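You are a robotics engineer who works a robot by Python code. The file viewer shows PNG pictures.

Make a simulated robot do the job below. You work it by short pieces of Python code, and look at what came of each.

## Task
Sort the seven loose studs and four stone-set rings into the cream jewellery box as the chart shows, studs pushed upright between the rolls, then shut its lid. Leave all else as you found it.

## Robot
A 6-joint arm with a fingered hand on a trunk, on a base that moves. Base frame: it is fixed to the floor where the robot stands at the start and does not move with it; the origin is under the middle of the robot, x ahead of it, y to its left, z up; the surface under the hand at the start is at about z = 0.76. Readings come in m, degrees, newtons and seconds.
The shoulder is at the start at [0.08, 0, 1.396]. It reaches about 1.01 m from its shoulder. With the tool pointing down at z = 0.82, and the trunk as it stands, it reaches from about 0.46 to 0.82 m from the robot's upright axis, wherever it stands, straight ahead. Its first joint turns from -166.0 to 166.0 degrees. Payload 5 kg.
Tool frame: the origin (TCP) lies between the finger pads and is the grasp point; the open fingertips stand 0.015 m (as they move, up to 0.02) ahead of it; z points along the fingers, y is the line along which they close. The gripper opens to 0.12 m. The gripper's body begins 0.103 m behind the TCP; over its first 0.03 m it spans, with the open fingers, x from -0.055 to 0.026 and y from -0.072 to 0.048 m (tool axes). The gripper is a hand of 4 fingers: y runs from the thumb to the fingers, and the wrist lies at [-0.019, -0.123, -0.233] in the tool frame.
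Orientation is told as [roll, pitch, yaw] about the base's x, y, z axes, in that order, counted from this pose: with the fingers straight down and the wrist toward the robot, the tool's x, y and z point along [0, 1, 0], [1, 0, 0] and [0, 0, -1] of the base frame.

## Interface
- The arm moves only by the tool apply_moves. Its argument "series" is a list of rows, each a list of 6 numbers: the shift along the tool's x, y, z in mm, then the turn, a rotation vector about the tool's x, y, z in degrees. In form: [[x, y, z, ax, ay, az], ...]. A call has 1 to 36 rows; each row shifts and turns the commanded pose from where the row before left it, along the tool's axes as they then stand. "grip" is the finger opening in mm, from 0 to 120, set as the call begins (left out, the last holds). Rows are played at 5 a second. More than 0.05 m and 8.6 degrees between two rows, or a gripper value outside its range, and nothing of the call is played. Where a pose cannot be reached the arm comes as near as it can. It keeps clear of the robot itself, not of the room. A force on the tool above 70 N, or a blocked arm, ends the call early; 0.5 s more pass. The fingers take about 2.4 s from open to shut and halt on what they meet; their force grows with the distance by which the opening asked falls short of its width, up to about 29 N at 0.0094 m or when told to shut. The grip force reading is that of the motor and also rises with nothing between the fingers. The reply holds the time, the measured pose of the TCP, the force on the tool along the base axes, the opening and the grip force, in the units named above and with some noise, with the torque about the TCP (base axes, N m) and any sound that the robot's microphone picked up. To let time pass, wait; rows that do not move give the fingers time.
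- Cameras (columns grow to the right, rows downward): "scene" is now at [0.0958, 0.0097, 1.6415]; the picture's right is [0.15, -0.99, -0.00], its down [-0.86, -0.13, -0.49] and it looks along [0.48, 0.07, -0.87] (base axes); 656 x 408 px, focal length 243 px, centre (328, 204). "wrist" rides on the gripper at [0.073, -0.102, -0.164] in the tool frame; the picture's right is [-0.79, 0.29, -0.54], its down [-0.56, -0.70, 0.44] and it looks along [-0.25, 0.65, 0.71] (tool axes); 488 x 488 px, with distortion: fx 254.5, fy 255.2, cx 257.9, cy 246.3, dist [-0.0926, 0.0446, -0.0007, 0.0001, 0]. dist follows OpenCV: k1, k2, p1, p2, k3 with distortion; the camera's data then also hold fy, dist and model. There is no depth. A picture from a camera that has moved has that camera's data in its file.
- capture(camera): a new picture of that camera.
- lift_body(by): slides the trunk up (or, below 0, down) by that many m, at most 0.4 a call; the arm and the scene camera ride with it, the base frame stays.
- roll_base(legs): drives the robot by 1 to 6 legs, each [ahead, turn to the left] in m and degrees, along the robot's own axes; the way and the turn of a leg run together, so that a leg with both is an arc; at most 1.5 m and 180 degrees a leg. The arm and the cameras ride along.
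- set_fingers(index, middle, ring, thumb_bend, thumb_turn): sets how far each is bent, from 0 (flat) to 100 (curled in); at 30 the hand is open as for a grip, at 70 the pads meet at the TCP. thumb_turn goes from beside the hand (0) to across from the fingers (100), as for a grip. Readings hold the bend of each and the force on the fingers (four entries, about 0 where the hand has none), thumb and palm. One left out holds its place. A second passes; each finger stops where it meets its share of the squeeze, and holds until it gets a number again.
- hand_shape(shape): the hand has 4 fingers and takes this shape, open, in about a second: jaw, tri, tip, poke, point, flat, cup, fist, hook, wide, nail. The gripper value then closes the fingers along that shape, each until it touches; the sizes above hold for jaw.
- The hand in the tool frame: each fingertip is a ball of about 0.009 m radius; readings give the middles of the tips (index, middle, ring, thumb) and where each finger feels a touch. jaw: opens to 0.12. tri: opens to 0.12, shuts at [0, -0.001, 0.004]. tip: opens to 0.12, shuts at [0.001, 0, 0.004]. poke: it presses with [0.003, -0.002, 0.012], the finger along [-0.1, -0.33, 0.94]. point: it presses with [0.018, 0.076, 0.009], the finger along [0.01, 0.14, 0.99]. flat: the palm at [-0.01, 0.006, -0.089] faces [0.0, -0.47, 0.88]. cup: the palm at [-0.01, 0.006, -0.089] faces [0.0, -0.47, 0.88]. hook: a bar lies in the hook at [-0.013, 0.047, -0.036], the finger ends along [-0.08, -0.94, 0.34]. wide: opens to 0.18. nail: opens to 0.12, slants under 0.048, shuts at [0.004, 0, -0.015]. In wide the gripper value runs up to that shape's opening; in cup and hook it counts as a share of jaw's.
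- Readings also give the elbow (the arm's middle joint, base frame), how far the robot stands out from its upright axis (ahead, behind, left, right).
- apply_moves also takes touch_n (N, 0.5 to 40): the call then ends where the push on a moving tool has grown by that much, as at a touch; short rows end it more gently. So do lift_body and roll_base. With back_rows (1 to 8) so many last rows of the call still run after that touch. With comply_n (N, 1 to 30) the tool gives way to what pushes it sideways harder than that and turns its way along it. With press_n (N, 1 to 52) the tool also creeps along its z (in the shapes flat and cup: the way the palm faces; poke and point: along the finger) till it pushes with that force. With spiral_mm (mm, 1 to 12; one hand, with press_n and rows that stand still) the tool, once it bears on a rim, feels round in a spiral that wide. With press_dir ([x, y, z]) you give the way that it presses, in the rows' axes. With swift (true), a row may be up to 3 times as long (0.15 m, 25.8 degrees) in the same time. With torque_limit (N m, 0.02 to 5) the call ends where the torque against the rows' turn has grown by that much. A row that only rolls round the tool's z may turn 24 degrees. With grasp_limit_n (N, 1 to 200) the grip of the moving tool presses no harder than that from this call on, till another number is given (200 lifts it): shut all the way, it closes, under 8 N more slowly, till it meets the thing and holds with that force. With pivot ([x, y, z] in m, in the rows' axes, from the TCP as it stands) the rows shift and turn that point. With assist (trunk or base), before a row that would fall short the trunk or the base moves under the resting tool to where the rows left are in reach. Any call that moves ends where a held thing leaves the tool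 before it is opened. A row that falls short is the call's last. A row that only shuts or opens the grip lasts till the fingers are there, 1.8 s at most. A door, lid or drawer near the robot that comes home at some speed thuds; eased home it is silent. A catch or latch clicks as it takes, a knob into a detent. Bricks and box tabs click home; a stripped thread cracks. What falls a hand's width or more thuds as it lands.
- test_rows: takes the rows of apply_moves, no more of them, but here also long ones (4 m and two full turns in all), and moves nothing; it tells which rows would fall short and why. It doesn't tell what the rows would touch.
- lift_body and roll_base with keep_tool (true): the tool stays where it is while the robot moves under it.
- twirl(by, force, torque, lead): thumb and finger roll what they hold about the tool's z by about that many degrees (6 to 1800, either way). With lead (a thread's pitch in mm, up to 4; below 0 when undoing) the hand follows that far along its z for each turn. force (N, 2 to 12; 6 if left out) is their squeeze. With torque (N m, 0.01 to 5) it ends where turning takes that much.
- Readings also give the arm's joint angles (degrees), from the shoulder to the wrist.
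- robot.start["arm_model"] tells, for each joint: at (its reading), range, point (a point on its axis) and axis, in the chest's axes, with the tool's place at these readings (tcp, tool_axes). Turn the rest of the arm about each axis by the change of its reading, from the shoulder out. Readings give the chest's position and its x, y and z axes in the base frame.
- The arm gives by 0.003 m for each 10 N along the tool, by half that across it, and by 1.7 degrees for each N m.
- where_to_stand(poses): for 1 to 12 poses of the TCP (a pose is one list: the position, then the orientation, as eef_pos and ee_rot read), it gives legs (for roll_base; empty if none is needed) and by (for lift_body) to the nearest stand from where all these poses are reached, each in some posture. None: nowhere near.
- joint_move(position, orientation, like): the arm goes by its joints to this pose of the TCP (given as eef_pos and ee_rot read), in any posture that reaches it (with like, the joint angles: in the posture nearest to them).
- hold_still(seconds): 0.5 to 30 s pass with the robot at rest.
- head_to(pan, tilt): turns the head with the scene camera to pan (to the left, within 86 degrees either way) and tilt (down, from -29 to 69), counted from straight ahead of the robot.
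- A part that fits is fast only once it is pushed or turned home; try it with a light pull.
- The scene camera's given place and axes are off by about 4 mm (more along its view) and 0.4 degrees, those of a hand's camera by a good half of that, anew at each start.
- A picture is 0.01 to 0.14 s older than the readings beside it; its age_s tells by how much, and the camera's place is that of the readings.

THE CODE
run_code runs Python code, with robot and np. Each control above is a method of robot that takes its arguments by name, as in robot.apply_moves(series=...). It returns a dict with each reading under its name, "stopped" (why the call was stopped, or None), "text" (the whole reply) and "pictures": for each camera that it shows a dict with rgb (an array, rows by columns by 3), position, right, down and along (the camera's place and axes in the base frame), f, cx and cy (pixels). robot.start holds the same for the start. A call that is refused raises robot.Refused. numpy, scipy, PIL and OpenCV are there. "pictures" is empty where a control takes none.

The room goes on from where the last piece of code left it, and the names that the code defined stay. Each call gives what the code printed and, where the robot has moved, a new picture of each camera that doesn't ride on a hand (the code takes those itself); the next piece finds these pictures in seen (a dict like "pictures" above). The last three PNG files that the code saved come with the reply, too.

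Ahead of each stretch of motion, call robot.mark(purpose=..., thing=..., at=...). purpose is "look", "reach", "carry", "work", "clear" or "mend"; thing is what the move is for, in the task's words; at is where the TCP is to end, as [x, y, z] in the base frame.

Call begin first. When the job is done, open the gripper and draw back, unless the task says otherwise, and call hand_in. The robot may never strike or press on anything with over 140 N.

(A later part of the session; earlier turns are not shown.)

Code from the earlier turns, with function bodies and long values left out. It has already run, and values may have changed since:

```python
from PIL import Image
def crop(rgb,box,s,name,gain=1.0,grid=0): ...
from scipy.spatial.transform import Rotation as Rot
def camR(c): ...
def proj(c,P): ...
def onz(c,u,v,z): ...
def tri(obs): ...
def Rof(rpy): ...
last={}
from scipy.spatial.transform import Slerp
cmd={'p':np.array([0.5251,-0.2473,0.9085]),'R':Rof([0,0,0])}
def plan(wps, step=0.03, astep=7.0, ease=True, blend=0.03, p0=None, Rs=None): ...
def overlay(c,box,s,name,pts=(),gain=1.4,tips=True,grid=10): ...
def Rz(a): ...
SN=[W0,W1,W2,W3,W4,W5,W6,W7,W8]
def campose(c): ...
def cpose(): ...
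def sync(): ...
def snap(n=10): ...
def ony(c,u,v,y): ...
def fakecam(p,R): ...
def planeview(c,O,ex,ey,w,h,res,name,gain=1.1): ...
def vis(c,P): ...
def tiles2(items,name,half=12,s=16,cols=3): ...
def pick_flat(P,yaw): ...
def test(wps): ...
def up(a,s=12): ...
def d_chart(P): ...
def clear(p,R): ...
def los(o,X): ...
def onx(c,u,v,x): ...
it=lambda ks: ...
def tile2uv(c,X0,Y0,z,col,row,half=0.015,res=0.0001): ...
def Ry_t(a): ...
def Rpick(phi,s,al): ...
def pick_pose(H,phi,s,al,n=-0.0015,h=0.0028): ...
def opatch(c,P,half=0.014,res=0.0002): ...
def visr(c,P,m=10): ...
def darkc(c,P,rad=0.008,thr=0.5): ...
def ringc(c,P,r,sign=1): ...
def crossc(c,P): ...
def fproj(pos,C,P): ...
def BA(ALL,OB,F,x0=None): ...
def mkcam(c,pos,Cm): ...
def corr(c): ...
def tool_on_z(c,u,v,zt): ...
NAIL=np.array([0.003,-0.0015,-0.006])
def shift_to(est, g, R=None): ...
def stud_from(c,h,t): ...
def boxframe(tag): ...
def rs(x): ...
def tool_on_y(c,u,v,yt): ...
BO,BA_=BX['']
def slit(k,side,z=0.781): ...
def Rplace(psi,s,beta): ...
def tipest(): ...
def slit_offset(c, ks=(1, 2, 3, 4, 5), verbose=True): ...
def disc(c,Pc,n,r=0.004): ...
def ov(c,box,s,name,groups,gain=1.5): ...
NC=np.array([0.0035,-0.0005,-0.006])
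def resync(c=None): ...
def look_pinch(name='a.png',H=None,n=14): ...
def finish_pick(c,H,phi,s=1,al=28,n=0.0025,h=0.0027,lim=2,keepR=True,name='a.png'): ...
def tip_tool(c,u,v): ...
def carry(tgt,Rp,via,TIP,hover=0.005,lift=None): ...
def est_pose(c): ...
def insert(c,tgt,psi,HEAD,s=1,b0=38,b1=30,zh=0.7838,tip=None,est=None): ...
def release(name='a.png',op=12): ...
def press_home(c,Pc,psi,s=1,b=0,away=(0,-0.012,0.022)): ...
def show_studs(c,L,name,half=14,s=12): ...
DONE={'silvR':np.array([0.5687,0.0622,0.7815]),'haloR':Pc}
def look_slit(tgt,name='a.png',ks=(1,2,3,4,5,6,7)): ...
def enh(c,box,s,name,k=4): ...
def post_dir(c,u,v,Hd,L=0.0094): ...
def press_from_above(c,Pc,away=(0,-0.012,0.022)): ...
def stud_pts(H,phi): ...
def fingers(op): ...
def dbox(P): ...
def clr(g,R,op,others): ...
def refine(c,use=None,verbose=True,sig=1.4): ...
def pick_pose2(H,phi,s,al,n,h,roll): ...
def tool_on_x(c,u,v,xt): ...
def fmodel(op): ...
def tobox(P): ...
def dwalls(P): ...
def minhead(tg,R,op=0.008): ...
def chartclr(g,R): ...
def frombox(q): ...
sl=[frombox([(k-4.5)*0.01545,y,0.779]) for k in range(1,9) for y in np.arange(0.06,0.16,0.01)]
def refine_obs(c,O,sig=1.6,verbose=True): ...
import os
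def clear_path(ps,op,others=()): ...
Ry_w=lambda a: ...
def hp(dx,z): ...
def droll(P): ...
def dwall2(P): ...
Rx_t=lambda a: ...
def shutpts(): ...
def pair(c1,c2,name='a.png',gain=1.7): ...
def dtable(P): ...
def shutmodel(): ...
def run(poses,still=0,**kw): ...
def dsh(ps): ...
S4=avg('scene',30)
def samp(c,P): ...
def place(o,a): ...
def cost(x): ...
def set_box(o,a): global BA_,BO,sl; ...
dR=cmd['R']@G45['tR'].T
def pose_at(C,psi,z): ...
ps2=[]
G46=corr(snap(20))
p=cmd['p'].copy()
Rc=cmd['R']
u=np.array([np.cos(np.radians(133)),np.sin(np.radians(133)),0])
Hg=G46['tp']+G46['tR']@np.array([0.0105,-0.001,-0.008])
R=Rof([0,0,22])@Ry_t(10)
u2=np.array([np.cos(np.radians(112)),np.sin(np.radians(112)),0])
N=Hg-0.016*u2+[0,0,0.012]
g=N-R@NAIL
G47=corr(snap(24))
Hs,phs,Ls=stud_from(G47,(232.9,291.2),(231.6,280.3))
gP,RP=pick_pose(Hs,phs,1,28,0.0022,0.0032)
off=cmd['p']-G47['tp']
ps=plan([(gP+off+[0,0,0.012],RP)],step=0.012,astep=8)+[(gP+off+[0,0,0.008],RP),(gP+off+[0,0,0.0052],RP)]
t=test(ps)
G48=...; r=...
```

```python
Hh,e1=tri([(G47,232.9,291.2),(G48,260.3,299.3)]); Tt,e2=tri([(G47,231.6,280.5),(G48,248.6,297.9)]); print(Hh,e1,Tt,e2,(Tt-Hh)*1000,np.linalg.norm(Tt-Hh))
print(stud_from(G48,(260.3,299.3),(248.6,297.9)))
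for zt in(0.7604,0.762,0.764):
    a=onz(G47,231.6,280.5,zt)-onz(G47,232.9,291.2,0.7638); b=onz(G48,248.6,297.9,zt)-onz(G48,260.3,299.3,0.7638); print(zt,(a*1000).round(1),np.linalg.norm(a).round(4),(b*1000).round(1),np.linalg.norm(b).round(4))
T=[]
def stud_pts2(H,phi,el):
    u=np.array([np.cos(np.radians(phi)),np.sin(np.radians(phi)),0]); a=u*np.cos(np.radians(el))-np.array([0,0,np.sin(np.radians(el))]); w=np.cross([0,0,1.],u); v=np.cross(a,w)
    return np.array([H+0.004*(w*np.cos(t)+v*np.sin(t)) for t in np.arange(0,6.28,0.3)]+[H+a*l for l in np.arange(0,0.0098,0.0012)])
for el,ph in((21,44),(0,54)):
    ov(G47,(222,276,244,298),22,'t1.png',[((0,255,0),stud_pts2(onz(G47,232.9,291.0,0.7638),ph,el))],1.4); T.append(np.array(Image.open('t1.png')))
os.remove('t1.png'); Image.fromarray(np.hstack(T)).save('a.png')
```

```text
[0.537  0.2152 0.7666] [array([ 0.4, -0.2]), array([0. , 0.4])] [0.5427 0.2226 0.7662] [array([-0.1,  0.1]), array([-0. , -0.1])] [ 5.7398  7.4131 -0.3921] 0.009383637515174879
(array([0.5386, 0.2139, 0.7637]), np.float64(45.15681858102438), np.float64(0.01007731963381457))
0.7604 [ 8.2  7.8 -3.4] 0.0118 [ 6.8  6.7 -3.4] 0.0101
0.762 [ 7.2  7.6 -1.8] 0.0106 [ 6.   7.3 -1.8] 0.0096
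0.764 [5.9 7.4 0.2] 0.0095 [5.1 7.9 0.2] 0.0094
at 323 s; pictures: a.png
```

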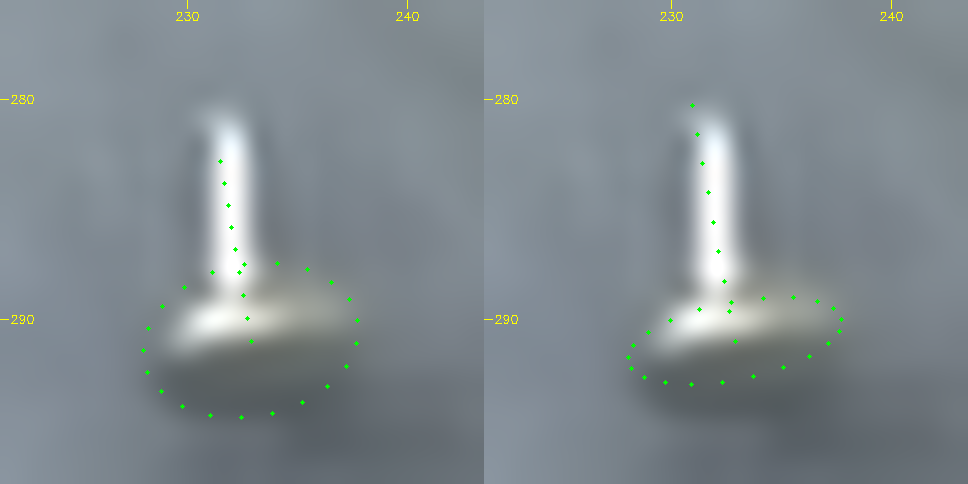

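```python
Hs=onz(G48,260.3,299.3,0.7639); Ts=onz(G48,248.6,297.9,0.7639); phs=np.degrees(np.arctan2(*(Ts-Hs)[[1,0]]))*0.5+52*0.5; print(Hs,phs)
u=np.array([np.cos(np.radians(phs)),np.sin(np.radians(phs)),0]); RP=Rpick(phs,1,28)
off=cmd['p']-G48['tp']; off[2]=cmd['p'][2]-est_pose(G48)[2]; dR=cmd['R']@G48['tR'].T
PB=np.array([-0.0036,0.020,-0.0065]); Q=Hs+0.0078*u; Q[2]=0.7618; gT=Q-RP@PB
Hs_after=Hs+0.0012*u; Hs_after[2]=0.7637
gP,_=pick_pose(Hs_after,phs,1,28,0.0022,0.0032)
p=cmd['p'].copy(); Rh=Slerp([0,1],Rot.from_matrix(np.array([cmd['R'],dR@RP])))(0.5).as_matrix()
up=np.array([0,0,1.])
ps=[(p+0.003*u+0.003*up,Rh),((p+gT+off)/2+0.003*u+0.006*up,dR@RP),(gT+off+0.0065*up,dR@RP),(gT+off+0.003*up,dR@RP),(gT+off+0.001*up,dR@RP),(gT+off,dR@RP)]
print(clear_path(ps,0.021).T)
robot.mark(purpose='mend',thing='silver stud',at=[float(v) for v in gT])
r=run(ps,still=2); print(r['finger forces'],r.get('touch'),np.array(r['eef_pos'])+Rof(r['ee_rot'])@PB,Q)
ps=[(gT+off+0.003*up,dR@RP),(gT+off+0.007*up,dR@RP),((gT+gP)/2+off+0.002*u+0.009*up,dR@RP),(gP+off+0.0075*up,dR@RP),(gP+off+0.004*up,dR@RP)]
robot.mark(purpose='reach',thing='silver stud',at=[float(v) for v in gP])
r=run(ps,still=3); print(r['finger forces'])
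G49=corr(snap(24)); ov(G49,(240,278,280,310),24,'a.png',[((0,255,0),stud_pts2(Hs_after,phs,21)),((255,0,0),stud_pts2(Hs,phs,0))],1.8); crop(G49['rgb'],(240,278,280,310),24,'b.png',1.8,5)
print(G49['tp']+G49['tR']@NAIL,np.array(last['eef_pos'])+Rof(last['ee_rot'])@NAIL)
```

```text
[0.5385 0.214  0.7639] 54.28180695042248
[[  17.5   25.9   33.2   32.1   31.5   31.3]
 [1000.  1000.  1000.  1000.  1000.  1000. ]
 [   9.     9.5    7.6    4.1    2.1    1.1]]
[0.0, 0.0, 0.0, 0.0, 0.0, 0.0] None [0.541  0.2219 0.7613] [0.543  0.2203 0.7618]
[0.1, 0.0, 0.1, 0.0, 0.1, 0.0]
[0.5393 0.2176 0.7667] [0.5389 0.217  0.7662]
at 327 s; pictures: scene, a.png, b.png
```

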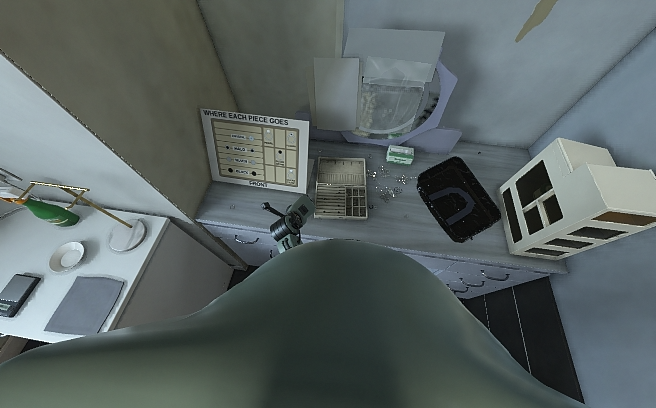

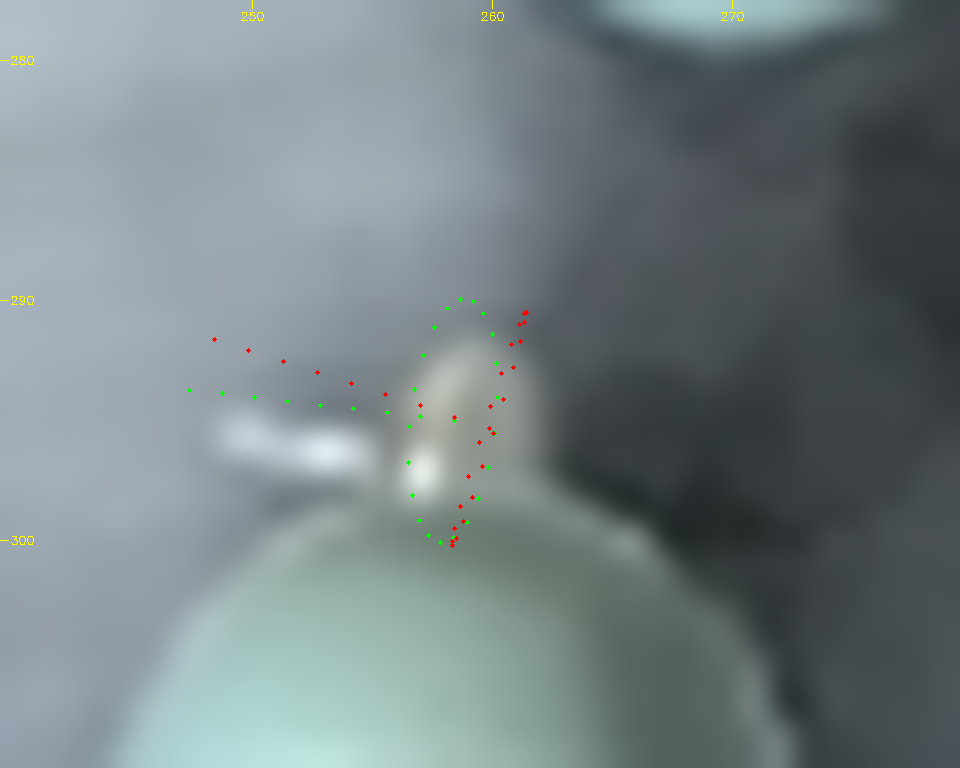

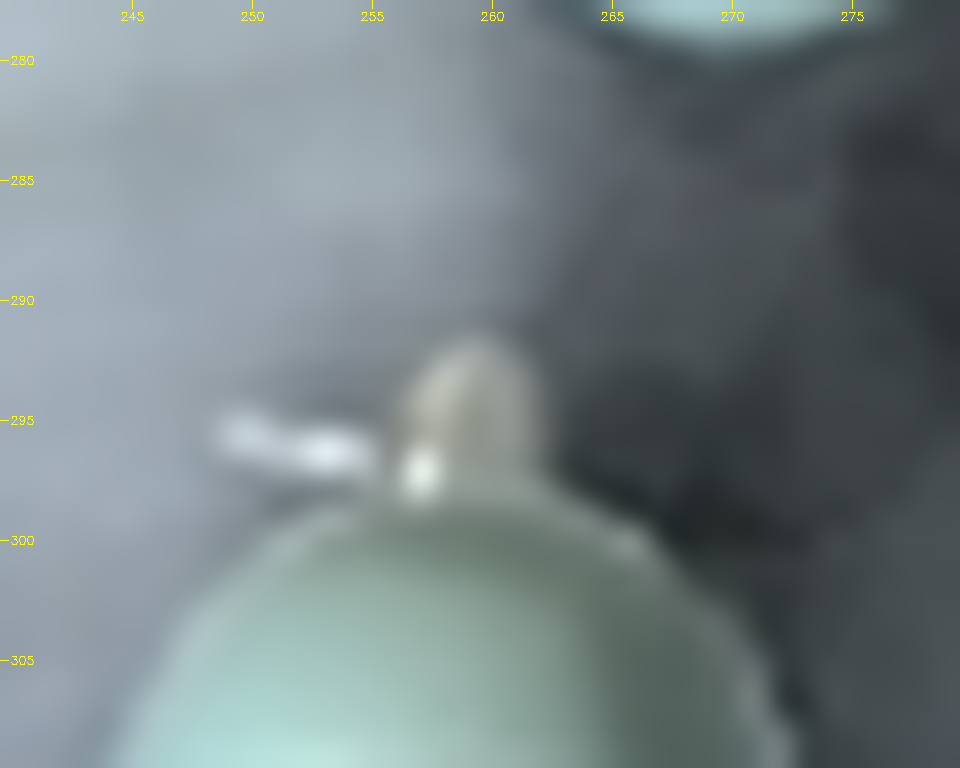

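```python
Hs2,ph2,L2=stud_from(G49,(258.9,296.7),(248.6,295.4)); print(Hs2,ph2,L2)
c1,c2=finish_pick(G49,Hs2,(ph2*2+phs)/3,1,28,n=0.0023,h=0.0034)
```

```text
[0.5376 0.2151 0.7637] 53.277129242229485 0.008994202635307999
move [-0.0004 -0.0007 -0.0033] 0.7284337706895888
down [0.1, 0.1, 0.0, 0.0, 0.0, 0.0] [0.07, 0.1, 0.3]
nail-H [ 2.518   1.9084 -0.6366]
closed 0.0019 [2.3, 0.0, 0.0, 0.1, 2.5, 0.0] [[0.0027, 0.0008, -0.007], None, None, [0.0018, -0.006, -0.0082]]
at 330 s; pictures: scene, a.png
```

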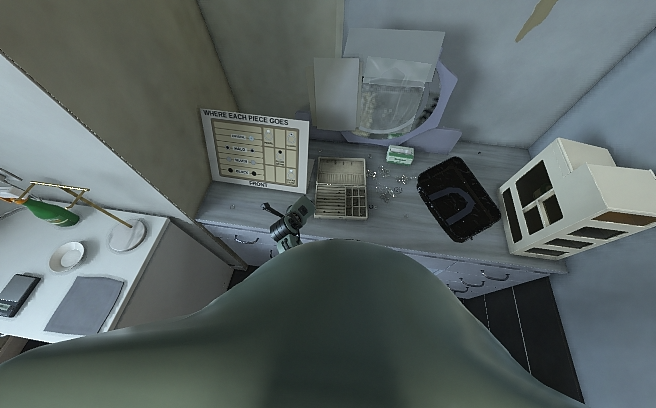

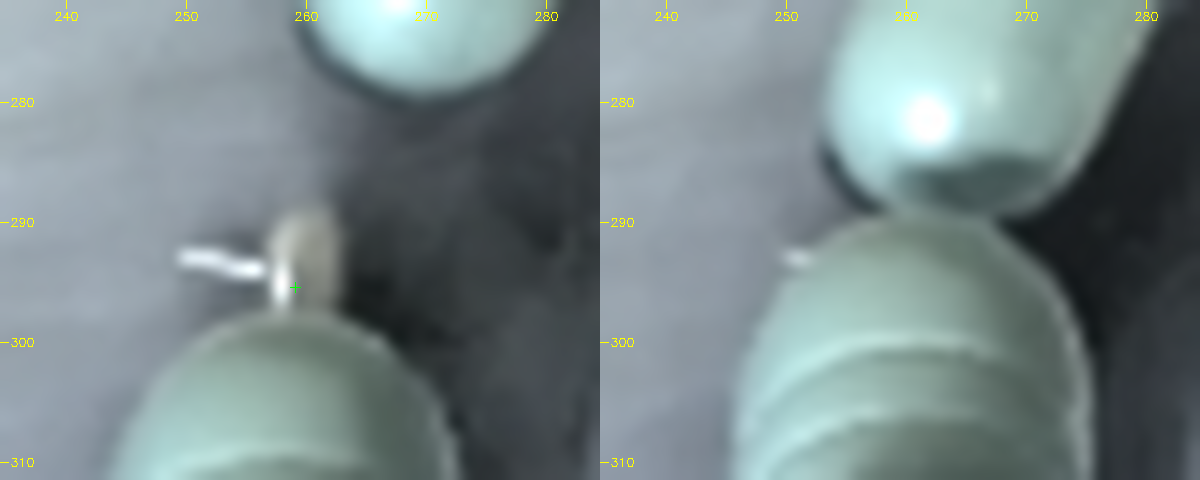

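```python
HEAD=np.array([0.0015,-0.0025,-0.0078]); TIP=post_dir(c2,249.3,292.4,HEAD,0.0094)[0][0]; print(TIP,tip_tool(c2,249.3,292.4))
tgt=slit(3,'L')-Rz(BA_)@np.array([0,0.003,0]); PSI=BA_-2
for b in(36,30,24): print(b,(Rz(-BA_)@Rplace(PSI,1,b)@(TIP-HEAD)*1000).round(1),minhead(tgt,Rplace(PSI,1,b))[0])
Rp=Rplace(PSI,1,28); gq=tgt-Rp@TIP; p0=cmd['p'].copy(); Rc=cmd['R']; sl_=Slerp([0,1],Rot.from_matrix(np.array([Rc,Rp])))
robot.mark(purpose='carry',thing='silver stud',at=[float(v) for v in np.array([tgt[0],tgt[1],0.7855])-Rp@HEAD])
psA=[(p0+[0,0,0.004],Rc),(p0+[0,0,0.011],Rc)]+plan([(np.array([0.545,0.195,0.79]),sl_(0.4).as_matrix())],step=0.015,astep=7.5,ease=False,p0=p0+[0,0,0.011],Rs=Rc)
psB=plan([(np.array([0.556,0.155,0.803]),sl_(0.75).as_matrix()),(gq+[0,0.003,0.017],Rp),(gq+[0,0,0.007],Rp)],step=0.025,astep=7.5,p0=psA[-1][0],Rs=psA[-1][1])
print(clear_path(psA+psB,0.002)[:,0],min(chartclr(g_,R_) for g_,R_ in psA+psB)); t=test(psA+psB); print(t.split('\n')[0])
if 'every' in t:
    r=run(psA); print(r['opening'],r['finger forces'],r.get('touch'))
    if min(r['finger forces'][0],r['finger forces'][4])>1.2:
        r=run(psB,still=3); print(r['opening'],r['finger forces'],r.get('touch'))
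G50=corr(snap(20))
print('tip',G50['tp']+G50['tR']@TIP,np.array(last['eef_pos'])+Rof(last['ee_rot'])@TIP,tgt)
overlay(G50,(225,270,280,315),18,'a.png',tips=False,pts=[tgt+Rz(BA_)@np.array([0,y,-0.001]) for y in(-0.01,0,0.01)],gain=1.4)
ov(G50,(170,190,300,350),7,'b.png',[((255,255,0),sl),((0,255,0),list(DONE.values()))],1.2)
```

```text
[0.0059 0.0002 0.    ] [ 0.0064 -0.0006 -0.0012]
36 [ 2.6 -1.1 -9. ] 0.7863999999999997
30 [ 2.7 -0.2 -9. ] 0.7857999999999997
24 [ 2.7  0.8 -9. ] 0.7851999999999998
[11.4 15.9 24.6 33.5 40.7 48.4 46.5 42.6 37.5 29.  19.7 15.1 10.9  3.7] 0.05377634967581683
every row is in reach
0.0019 [2.2, 0.1, 0.0, 0.0, 2.3, 0.0] [[0.002, 0.0015, -0.0083], None, None, [0.003, -0.0067, -0.0079]]
0.0019 [2.3, 0.0, 0.0, 0.1, 2.2, 0.0] [[0.0019, 0.0013, -0.0086], None, None, [0.0012, -0.0068, -0.0085]]
tip [0.5659 0.096  0.7881] [0.5678 0.0982 0.7874] [0.5666 0.0967 0.781 ]
at 334 s; pictures: scene, a.png, b.png
```

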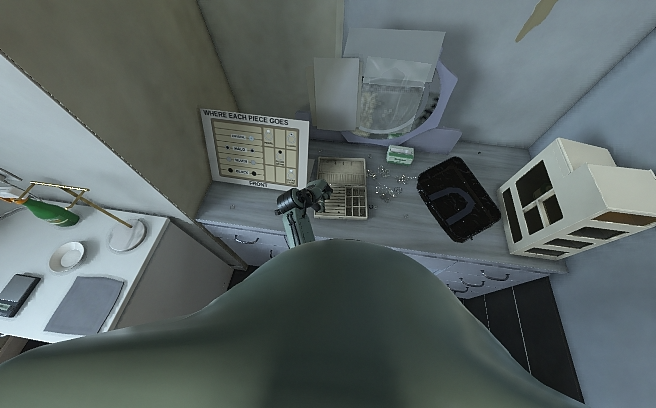

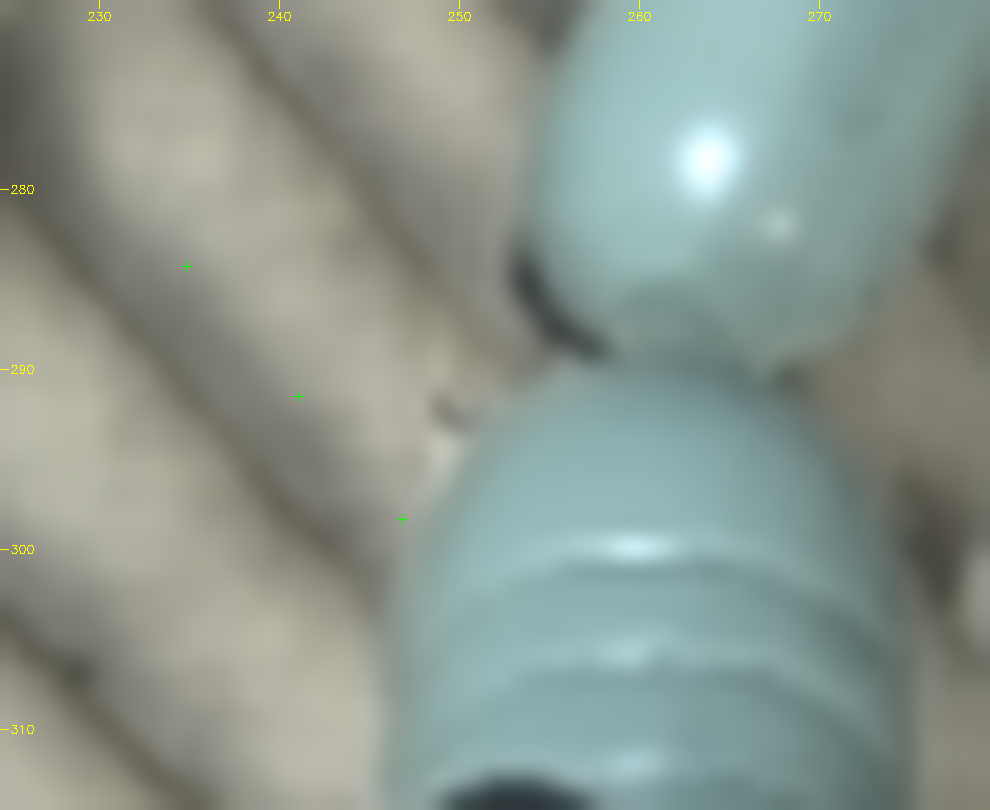

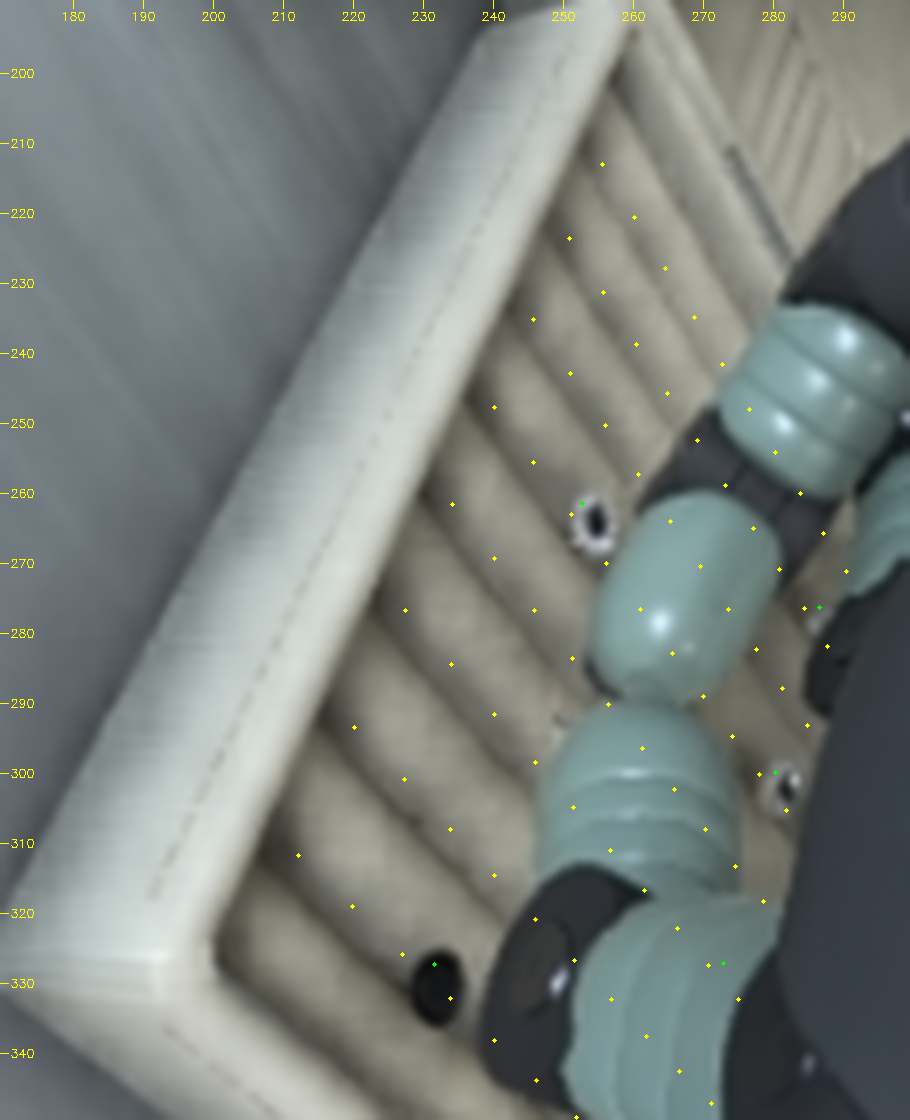

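```python
G50r=refine_obs(G50,[(DONE['haloL'],(254.0,264.1)),(DONE['haloR'],(281.2,301.8)),(DONE['blackL'],(231.6,330.3))],sig=2.5)
HEAD=np.array([0.0017,-0.0026,-0.0083]); TIP,dp=post_dir(G50,248.7,292.0,HEAD,0.0095)[0]; print(TIP,dp,G50r['tp']+G50r['tR']@TIP, proj(G50,G50['tp']+G50['tR']@(TIP-0.003*dp)))
tgt=frombox([-1.5*0.01545,0.128,0.781]); print(tgt)
for pr in(50,60,70,80,90):
    L=[]
    for b in(14,20,26,31):
        Rp=Rplace(BA_+pr,1,b); z,g=minhead(tgt,Rp); v=Rz(-BA_)@Rp@(TIP-HEAD)*1000
        L.append((b,round(float(v[0]),1),round(float(v[1]),1),round(float(z),4),'ok' if 'every' in test([(g,Rp)]) else 'NO'))
    print(pr,L)
```

```text
refine [ 1.73  1.36 -0.68  0.02  0.04  0.02] [-0.5 -0.3 -0.2  0.2  0.8  0.1]
[ 0.0068 -0.0003 -0.0006] [0.5388 0.2471 0.8054] [0.5671 0.0985 0.7875] [[251.6207 292.8538]]
[0.5668 0.0947 0.781 ]
50 [(14, -0.9, 3.8, 0.786, 'ok'), (20, -0.2, 3.2, 0.787, 'ok'), (26, 0.6, 2.6, 0.788, 'ok'), (31, 1.2, 2.1, 0.789, 'ok')]
60 [(14, -1.5, 3.6, 0.787, 'ok'), (20, -0.7, 3.1, 0.7878, 'ok'), (26, 0.1, 2.7, 0.7888, 'ok'), (31, 0.8, 2.3, 0.7896, 'ok')]
70 [(14, -2.1, 3.3, 0.7876, 'ok'), (20, -1.3, 3.0, 0.7882, 'ok'), (26, -0.4, 2.6, 0.789, 'ok'), (31, 0.4, 2.4, 0.7898, 'ok')]
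80 [(14, -2.7, 2.9, 0.7876, 'ok'), (20, -1.8, 2.7, 0.7882, 'ok'), (26, -0.8, 2.5, 0.789, 'ok'), (31, -0.0, 2.4, 0.7898, 'ok')]
90 [(14, -3.1, 2.3, 0.7874, 'ok'), (20, -2.2, 2.3, 0.788, 'ok'), (26, -1.2, 2.3, 0.7888, 'ok'), (31, -0.4, 2.3, 0.7896, 'ok')]
at 334 s; pictures: scene
```

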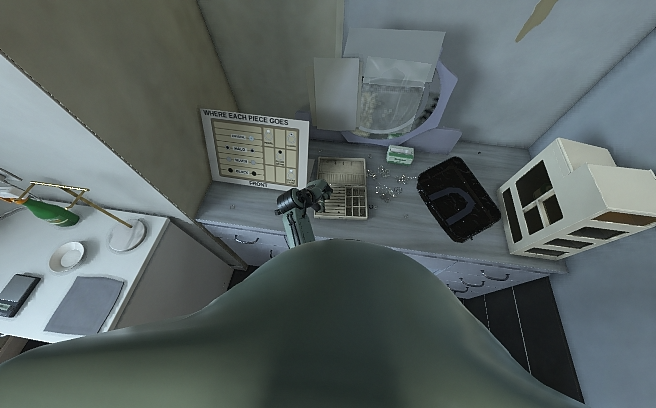

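```python
PSI=BA_+35; Rp=Rplace(PSI,1,20); tgt=frombox([-1.5*0.01545,0.1305,0.781]); print((Rz(-BA_)@Rp@(TIP-HEAD)*1000).round(1),minhead(tgt,Rp))
off=cmd['p']-G50r['tp']; dR=cmd['R']@G50r['tR'].T; print(off)
tip0=G50r['tp']+G50r['tR']@TIP; tip1=tgt+[0,0,0.0035]; sl_=Slerp([0,1],Rot.from_matrix(np.array([G50r['tR'],Rp])))
ps=[]
for f in(0.1,0.28,0.48,0.68,0.87,1.0):
    Q=sl_(f).as_matrix(); ps.append((tip0*(1-f)+tip1*f-Q@TIP+off,dR@Q))
r=run(ps,still=3); print(r['opening'],r['finger forces'],r.get('touch'))
G51=corr(snap(24))
overlay(G51,(225,270,280,315),18,'a.png',tips=False,pts=[tgt+Rz(BA_)@np.array([0,y,-0.001]) for y in(-0.01,0,0.01)],gain=1.4)
ov(G51,(170,190,300,350),7,'b.png',[((255,255,0),sl),((0,255,0),list(DONE.values()))],1.2)
print('tip',G51['tp']+G51['tR']@TIP,np.array(last['eef_pos'])+Rof(last['ee_rot'])@TIP,tgt)
```

```text
[ 0.7  3.1 -8.9] (np.float64(0.7857999999999997), array([0.5714, 0.0956, 0.7786]))
[-0.001  -0.0008  0.0007]
0.0019 [2.1, 0.0, 0.0, 0.0, 2.2, 0.0] [[0.0017, 0.002, -0.0075], None, None, [0.0017, -0.0071, -0.0084]]
tip [0.5658 0.0982 0.7844] [0.5653 0.098  0.7842] [0.5666 0.0972 0.781 ]
at 336 s; pictures: scene, a.png, b.png
```

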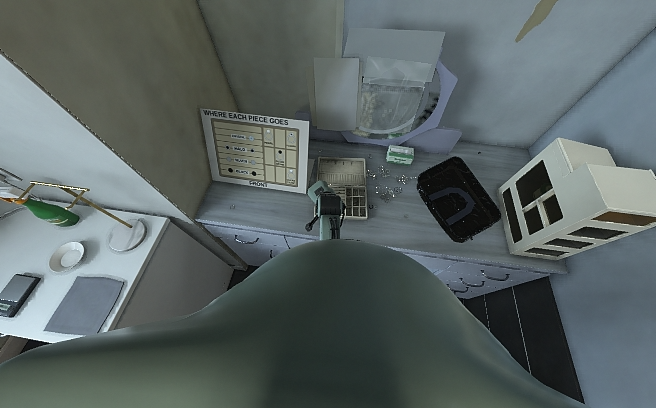

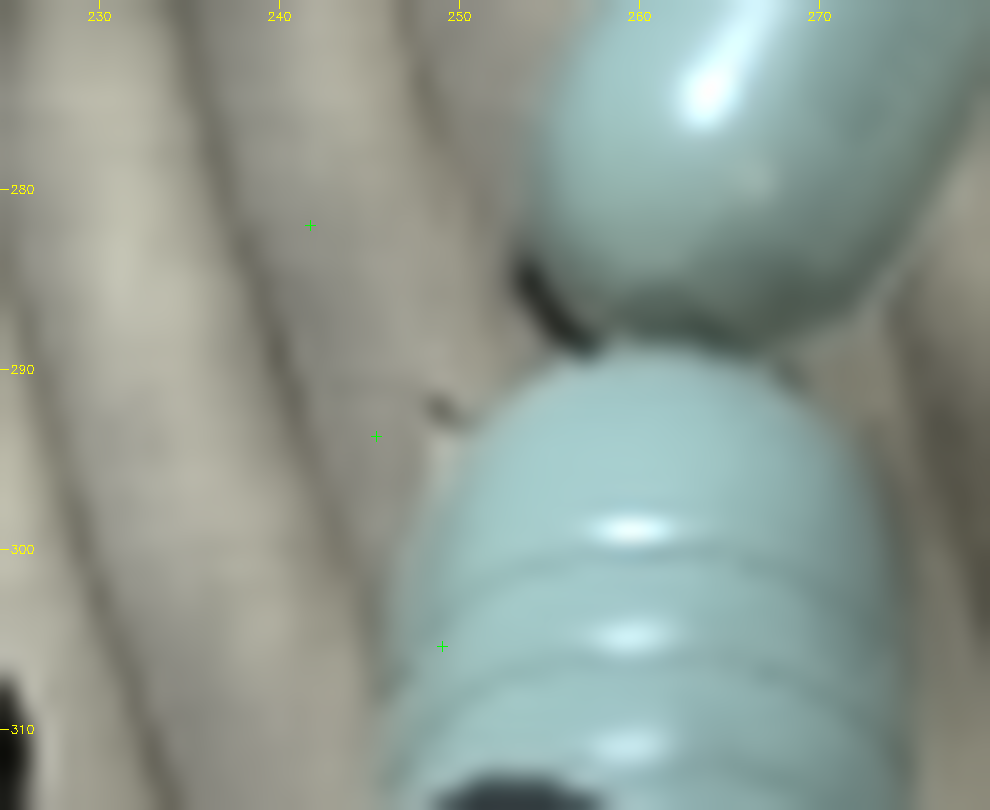

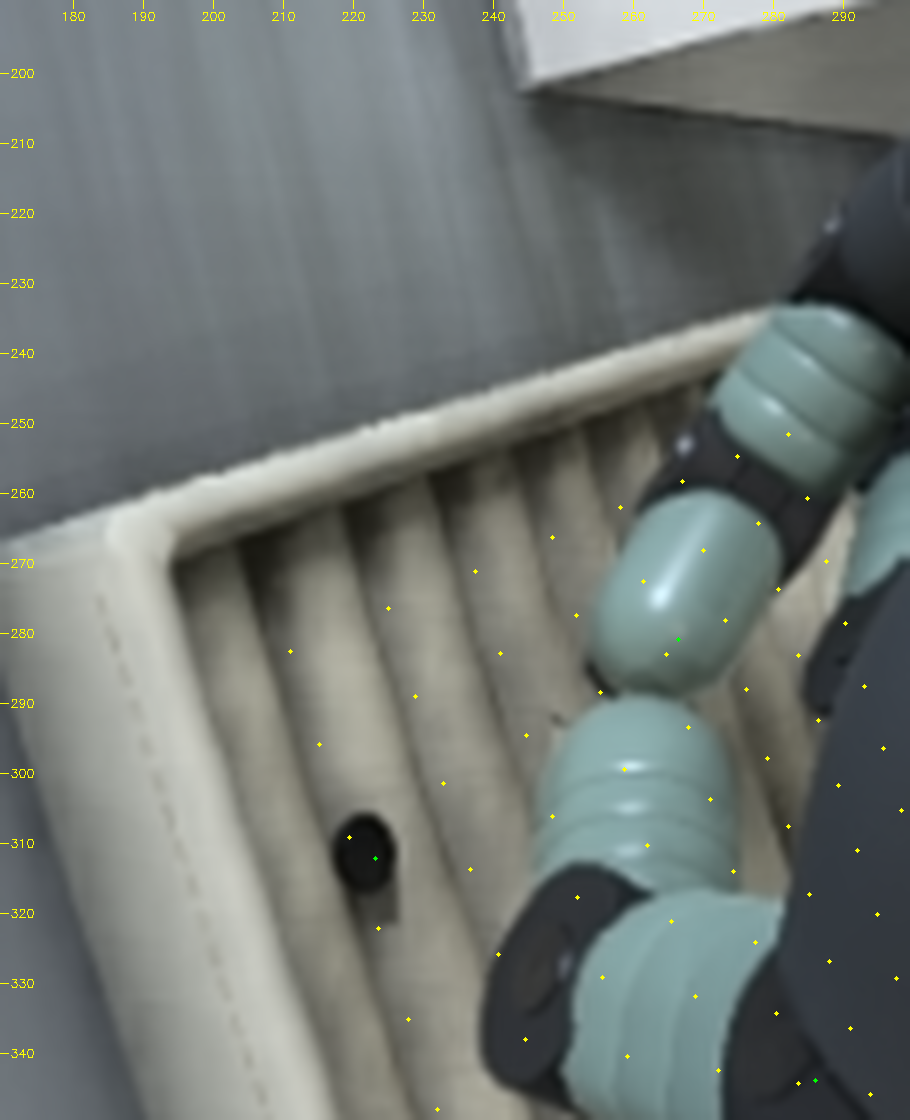

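```python
G51r=refine_obs(G51,[(DONE['blackL'],(221.5,311.0))],sig=2.0); tipn=G51r['tp']+G51r['tR']@TIP; print(tobox(tipn[None]),tobox((G51r['tp']+G51r['tR']@HEAD)[None]),-1.5*0.01545)
d=Rz(BA_)@np.array([-1.5*0.01545+0.0002-tobox(tipn[None])[0,0],0,0]); print(d)
zh=(G51r['tp']+G51r['tR']@HEAD)[2]; p=cmd['p'].copy(); Rc=cmd['R']; D=zh-0.7864
robot.mark(purpose='work',thing='silver stud',at=[float(v) for v in p+d-[0,0,D+0.001]])
r=run([(p+d*min(1,f*2)-[0,0,D*f],Rc) for f in(0.25,0.55,0.8,1.0)],still=2); print(r['finger forces'],r.get('touch'),r.get('mean force'))
if r['mean force'][2]<0.7:
    p=cmd['p'].copy()
    r=run([(p-[0,0,z],Rc) for z in (0.0006,0.0012,0.0018,0.0024,0.003)],touch_n=1.0); print(r['finger forces'],r.get('touch'),r['ft_force'],np.array(r['eef_pos'])+Rof(r['ee_rot'])@HEAD)
G52=corr(snap(20)); overlay(G52,(225,270,280,315),18,'a.png',tips=False,pts=[tgt+Rz(BA_)@np.array([0,y,-0.001]) for y in(-0.01,0,0.01)],gain=1.6)
```

```text
refine [ 0.8  -1.02  0.46 -0.01 -0.01 -0.  ] [0. 0.]
[[-0.0231  0.1305  0.7849]] [[-0.0239  0.1273  0.7939]] -0.023175
[0.0001 0.     0.    ]
[2.1, 0.0, 0.0, 0.0, 2.2, 0.0] [[0.0021, 0.0022, -0.0077], None, None, [0.0021, -0.0072, -0.0086]] [0.01, -0.1, 0.07]
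STOP stopped in row 3: the force on the tool changed by as much as was asked; the commanded pose now lies on the row's line, as far along as the tool got
[2.8, 0.0, 0.1, 0.0, 2.5, 0.0] [[0.0043, 0.0025, -0.0069], None, None, [0.0019, -0.0068, -0.0073]] [0.0, -0.3, 1.1] [0.566  0.0955 0.7852]
at 338 s; pictures: scene, a.png
```

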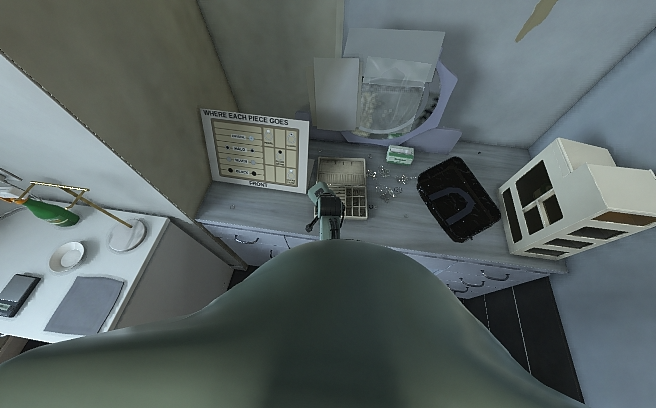

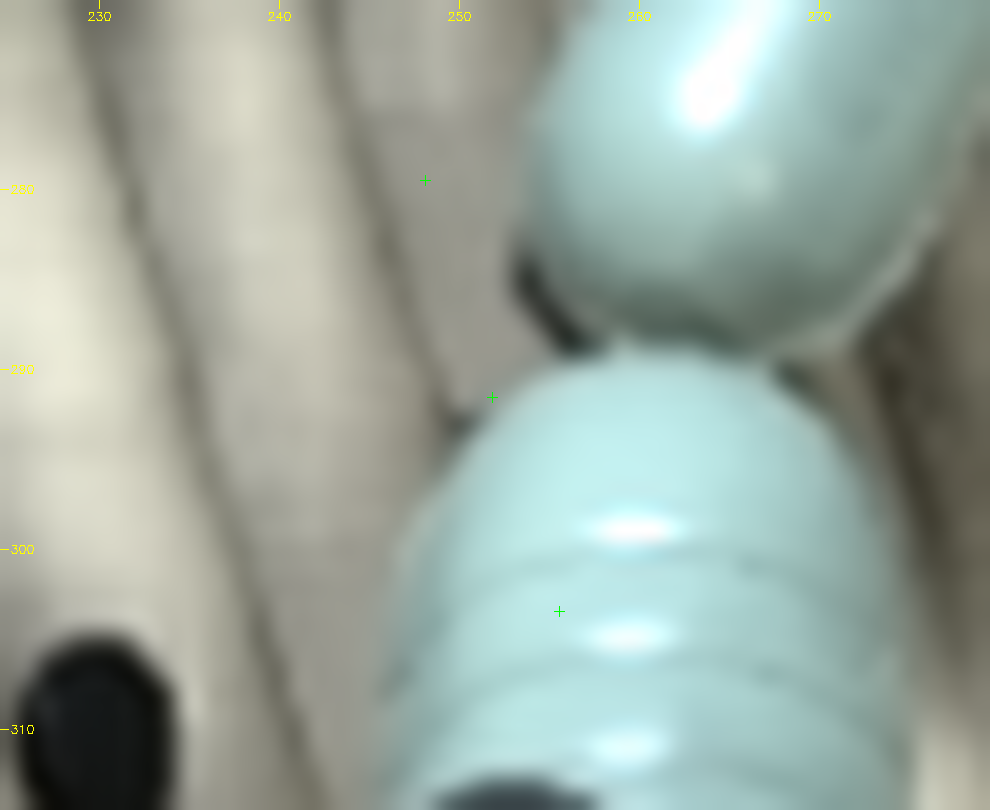

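```python
robot.mark(purpose='clear',thing='silver stud',at=[float(v) for v in cmd['p']+[0,0,0.001]])
G53=release('a.png',op=12)
```

```text
0.0121 [0.0, 0.0, 0.0, 0.1, 0.0, 0.0]
at 340 s; pictures: scene, a.png
```

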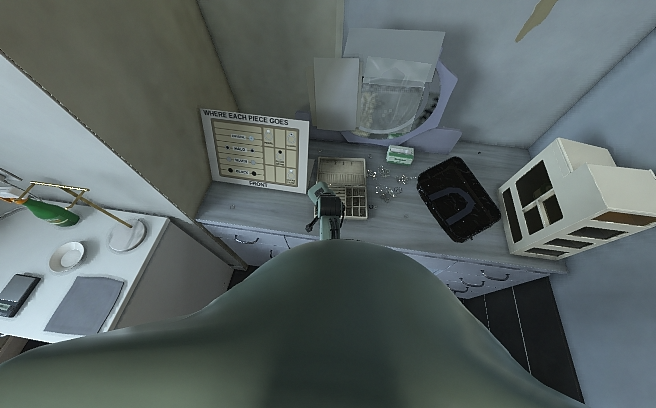

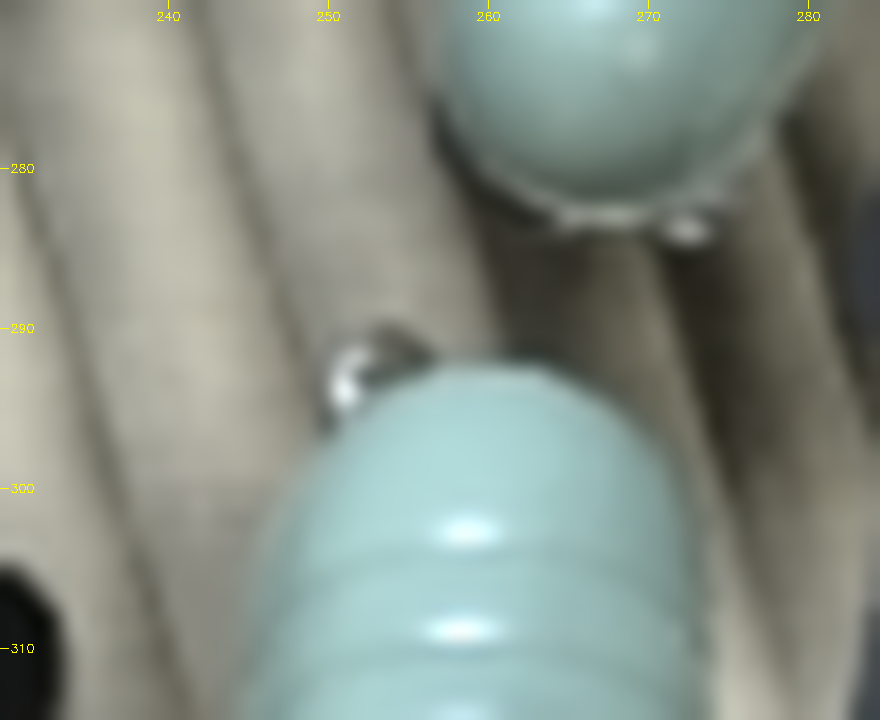

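```python
G53r=refine_obs(G53,[(DONE['blackL'],(229.0,310.2))],sig=2.0)
Pb=onz(G53r,253.7,294.6,0.7818); print(tobox(Pb[None]))
Pc=onz(G53,253.7,294.6,0.7818+G53['tp'][2]-G53r['tp'][2])+(est_pose(G53)-G53['tp']); Pc[2]=0.7815; print(Pc)
robot.mark(purpose='work',thing='silver stud',at=[float(v) for v in Pc-Rplace(BA_+25,1,0)@NC])
G54=press_home(G53,Pc,BA_+25,1,0,away=(0.008,-0.016,0.024))
DONE['silvL']=frombox([-1.5*0.01545,tobox(Pb[None])[0,1],0.7815])
show_studs(G54,list(DONE.values()),'a.png',half=12,s=10)
crop(G54['rgb'],(150,190,330,370),5,'b.png',1.3,10)
```

```text
refine [ 0.19 -0.1   0.1  -0.   -0.   -0.  ] [0. 0.]
[[-0.0233  0.1278  0.7818]]
[0.5667 0.0947 0.7815]
STOP stopped in row 6: the force on the tool changed by as much as was asked; the commanded pose now lies on the row's line, as far along as the tool got
[-0.2, 0.6, 0.7] [0.0, 0.0, 0.0, 0.0, 0.1, 0.0]
nail at [0.5667 0.0948 0.7817] [0.5671 0.0938 0.7807]
refine ['bh', 'c00', 'c01', 'c11'] [ 1.79 -0.49  0.01  0.02 -0.01  0.  ] [-0.8 -0.   0.3  0.   0.3  0.   0.  -0. ]
at 346 s; pictures: scene, a.png, b.png
```

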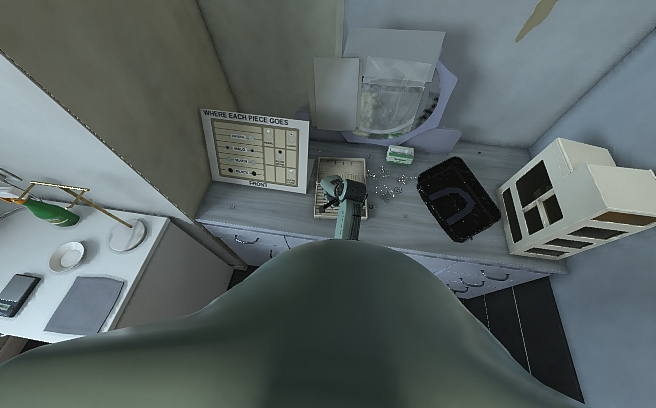

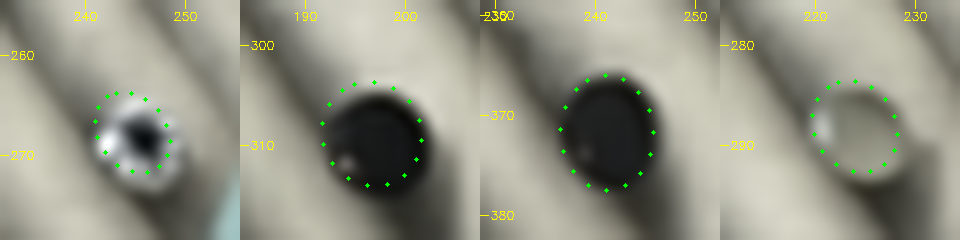

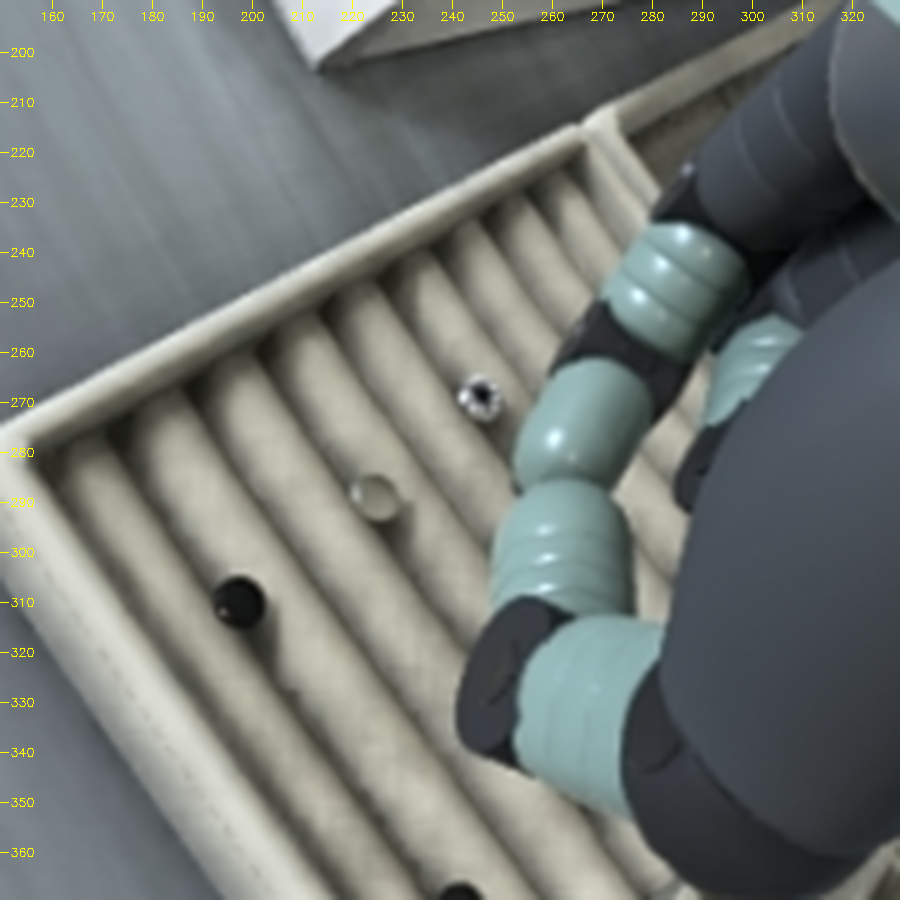

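```python
for i,c in enumerate(SN):
    p=np.array(c['position'])
    if p[2]>0.97 or p[0]>0.62 or p[1]>0.33: print(i,p.round(3),np.array(c['along']).round(2))
print(robot.start['arm_model'])
print(robot.start['text'])
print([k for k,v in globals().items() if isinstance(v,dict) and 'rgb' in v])
```

```text
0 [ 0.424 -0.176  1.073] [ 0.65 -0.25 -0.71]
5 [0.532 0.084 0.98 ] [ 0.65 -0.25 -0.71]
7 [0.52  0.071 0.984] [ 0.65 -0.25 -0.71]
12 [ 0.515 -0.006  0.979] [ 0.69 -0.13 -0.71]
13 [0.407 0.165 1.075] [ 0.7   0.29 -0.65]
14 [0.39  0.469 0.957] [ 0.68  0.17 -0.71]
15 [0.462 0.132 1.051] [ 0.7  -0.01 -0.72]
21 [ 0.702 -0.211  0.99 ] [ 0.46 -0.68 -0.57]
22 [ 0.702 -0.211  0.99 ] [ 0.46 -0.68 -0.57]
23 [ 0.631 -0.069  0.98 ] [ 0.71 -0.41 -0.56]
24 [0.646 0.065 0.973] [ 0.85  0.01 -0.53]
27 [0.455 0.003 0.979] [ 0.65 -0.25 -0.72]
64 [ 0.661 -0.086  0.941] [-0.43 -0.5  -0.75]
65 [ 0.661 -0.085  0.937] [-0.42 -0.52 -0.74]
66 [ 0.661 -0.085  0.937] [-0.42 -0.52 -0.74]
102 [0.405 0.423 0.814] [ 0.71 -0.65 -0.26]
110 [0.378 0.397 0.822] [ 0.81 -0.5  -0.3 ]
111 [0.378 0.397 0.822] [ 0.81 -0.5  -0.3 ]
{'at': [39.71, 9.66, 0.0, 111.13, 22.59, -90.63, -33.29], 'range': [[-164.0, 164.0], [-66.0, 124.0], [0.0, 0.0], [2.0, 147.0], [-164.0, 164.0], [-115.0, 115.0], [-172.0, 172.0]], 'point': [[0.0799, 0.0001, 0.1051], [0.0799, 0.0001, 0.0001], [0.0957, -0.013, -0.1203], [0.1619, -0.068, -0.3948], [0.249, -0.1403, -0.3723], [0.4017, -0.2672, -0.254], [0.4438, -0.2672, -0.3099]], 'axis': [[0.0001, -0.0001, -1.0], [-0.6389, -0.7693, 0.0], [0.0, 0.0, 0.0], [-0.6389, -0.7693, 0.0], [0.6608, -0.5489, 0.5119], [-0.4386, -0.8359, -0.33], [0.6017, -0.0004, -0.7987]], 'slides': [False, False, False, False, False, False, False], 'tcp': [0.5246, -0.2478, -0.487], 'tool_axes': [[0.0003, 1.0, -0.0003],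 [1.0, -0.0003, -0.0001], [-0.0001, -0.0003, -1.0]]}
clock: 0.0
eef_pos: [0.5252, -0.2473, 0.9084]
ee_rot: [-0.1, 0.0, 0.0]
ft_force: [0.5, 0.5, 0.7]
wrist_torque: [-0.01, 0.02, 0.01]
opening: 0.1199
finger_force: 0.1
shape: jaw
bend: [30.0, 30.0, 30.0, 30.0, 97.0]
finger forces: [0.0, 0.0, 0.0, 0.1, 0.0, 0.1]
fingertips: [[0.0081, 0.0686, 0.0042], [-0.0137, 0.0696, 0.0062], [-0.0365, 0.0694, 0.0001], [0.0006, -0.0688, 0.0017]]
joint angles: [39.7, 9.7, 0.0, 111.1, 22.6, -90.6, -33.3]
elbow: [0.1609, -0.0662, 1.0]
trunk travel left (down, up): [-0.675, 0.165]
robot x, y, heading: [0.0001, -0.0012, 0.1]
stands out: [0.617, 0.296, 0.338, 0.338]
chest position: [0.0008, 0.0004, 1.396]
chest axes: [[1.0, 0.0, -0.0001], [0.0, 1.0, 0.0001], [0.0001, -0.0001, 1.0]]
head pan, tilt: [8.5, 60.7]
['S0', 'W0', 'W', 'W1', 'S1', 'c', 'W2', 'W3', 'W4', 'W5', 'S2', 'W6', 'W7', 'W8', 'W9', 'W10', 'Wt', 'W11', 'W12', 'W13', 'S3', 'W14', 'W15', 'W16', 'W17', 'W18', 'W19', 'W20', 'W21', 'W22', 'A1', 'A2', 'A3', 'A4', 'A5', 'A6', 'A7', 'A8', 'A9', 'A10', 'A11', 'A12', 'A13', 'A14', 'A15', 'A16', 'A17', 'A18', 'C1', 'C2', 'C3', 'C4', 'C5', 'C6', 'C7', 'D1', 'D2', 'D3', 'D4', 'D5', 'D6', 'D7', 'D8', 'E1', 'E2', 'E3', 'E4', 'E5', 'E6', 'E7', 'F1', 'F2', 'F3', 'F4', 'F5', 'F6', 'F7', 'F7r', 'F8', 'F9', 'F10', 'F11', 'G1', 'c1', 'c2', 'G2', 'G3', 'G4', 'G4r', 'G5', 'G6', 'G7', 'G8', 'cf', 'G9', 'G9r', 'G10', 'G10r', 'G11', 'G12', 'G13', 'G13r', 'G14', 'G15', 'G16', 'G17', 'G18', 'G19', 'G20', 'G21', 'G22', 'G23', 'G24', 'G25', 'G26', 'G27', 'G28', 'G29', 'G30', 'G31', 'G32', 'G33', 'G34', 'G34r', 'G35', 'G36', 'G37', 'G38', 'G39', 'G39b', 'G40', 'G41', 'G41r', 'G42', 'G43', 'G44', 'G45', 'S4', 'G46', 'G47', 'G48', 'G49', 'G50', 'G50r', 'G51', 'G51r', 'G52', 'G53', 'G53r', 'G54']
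at 346 s; pictures: none, as the robot has not moved
```

```python
def big(c,name,s=2,g=1.3): crop(c['rgb'],(0,0,c['rgb'].shape[1],c['rgb'].shape[0]),s,name,g,40)
print(proj(SN[24],[0.989,0.4545,0.762]),proj(SN[23],[0.989,0.4545,0.762]),proj(SN[13],[0.989,0.4545,0.762]))
for k,v in globals().copy().items():
    if isinstance(v,dict) and 'rgb' in v and v['rgb'].shape[0]==488:
        P=np.array([0.989,0.4545,0.762]); q=(P-np.array(v['position']))@camR(v); uv=proj(v,P)[0]
        if q[2]>0 and 0<uv[0]<488 and 0<uv[1]<488 and v['position'][0]>0.6: print(k,uv,v['position'])
big(SN[24],'a.png'); big(S4,'b.png',2,1.4); big(SN[13],'c.png')
```

```text
[[96.5924 83.3056]] [[-9427.1925 -5877.9699]] [[296.8799 188.2308]]
W20 [96.5924 83.3056] [0.6461 0.0649 0.9731]
at 346 s; pictures: a.png, b.png, c.png
```

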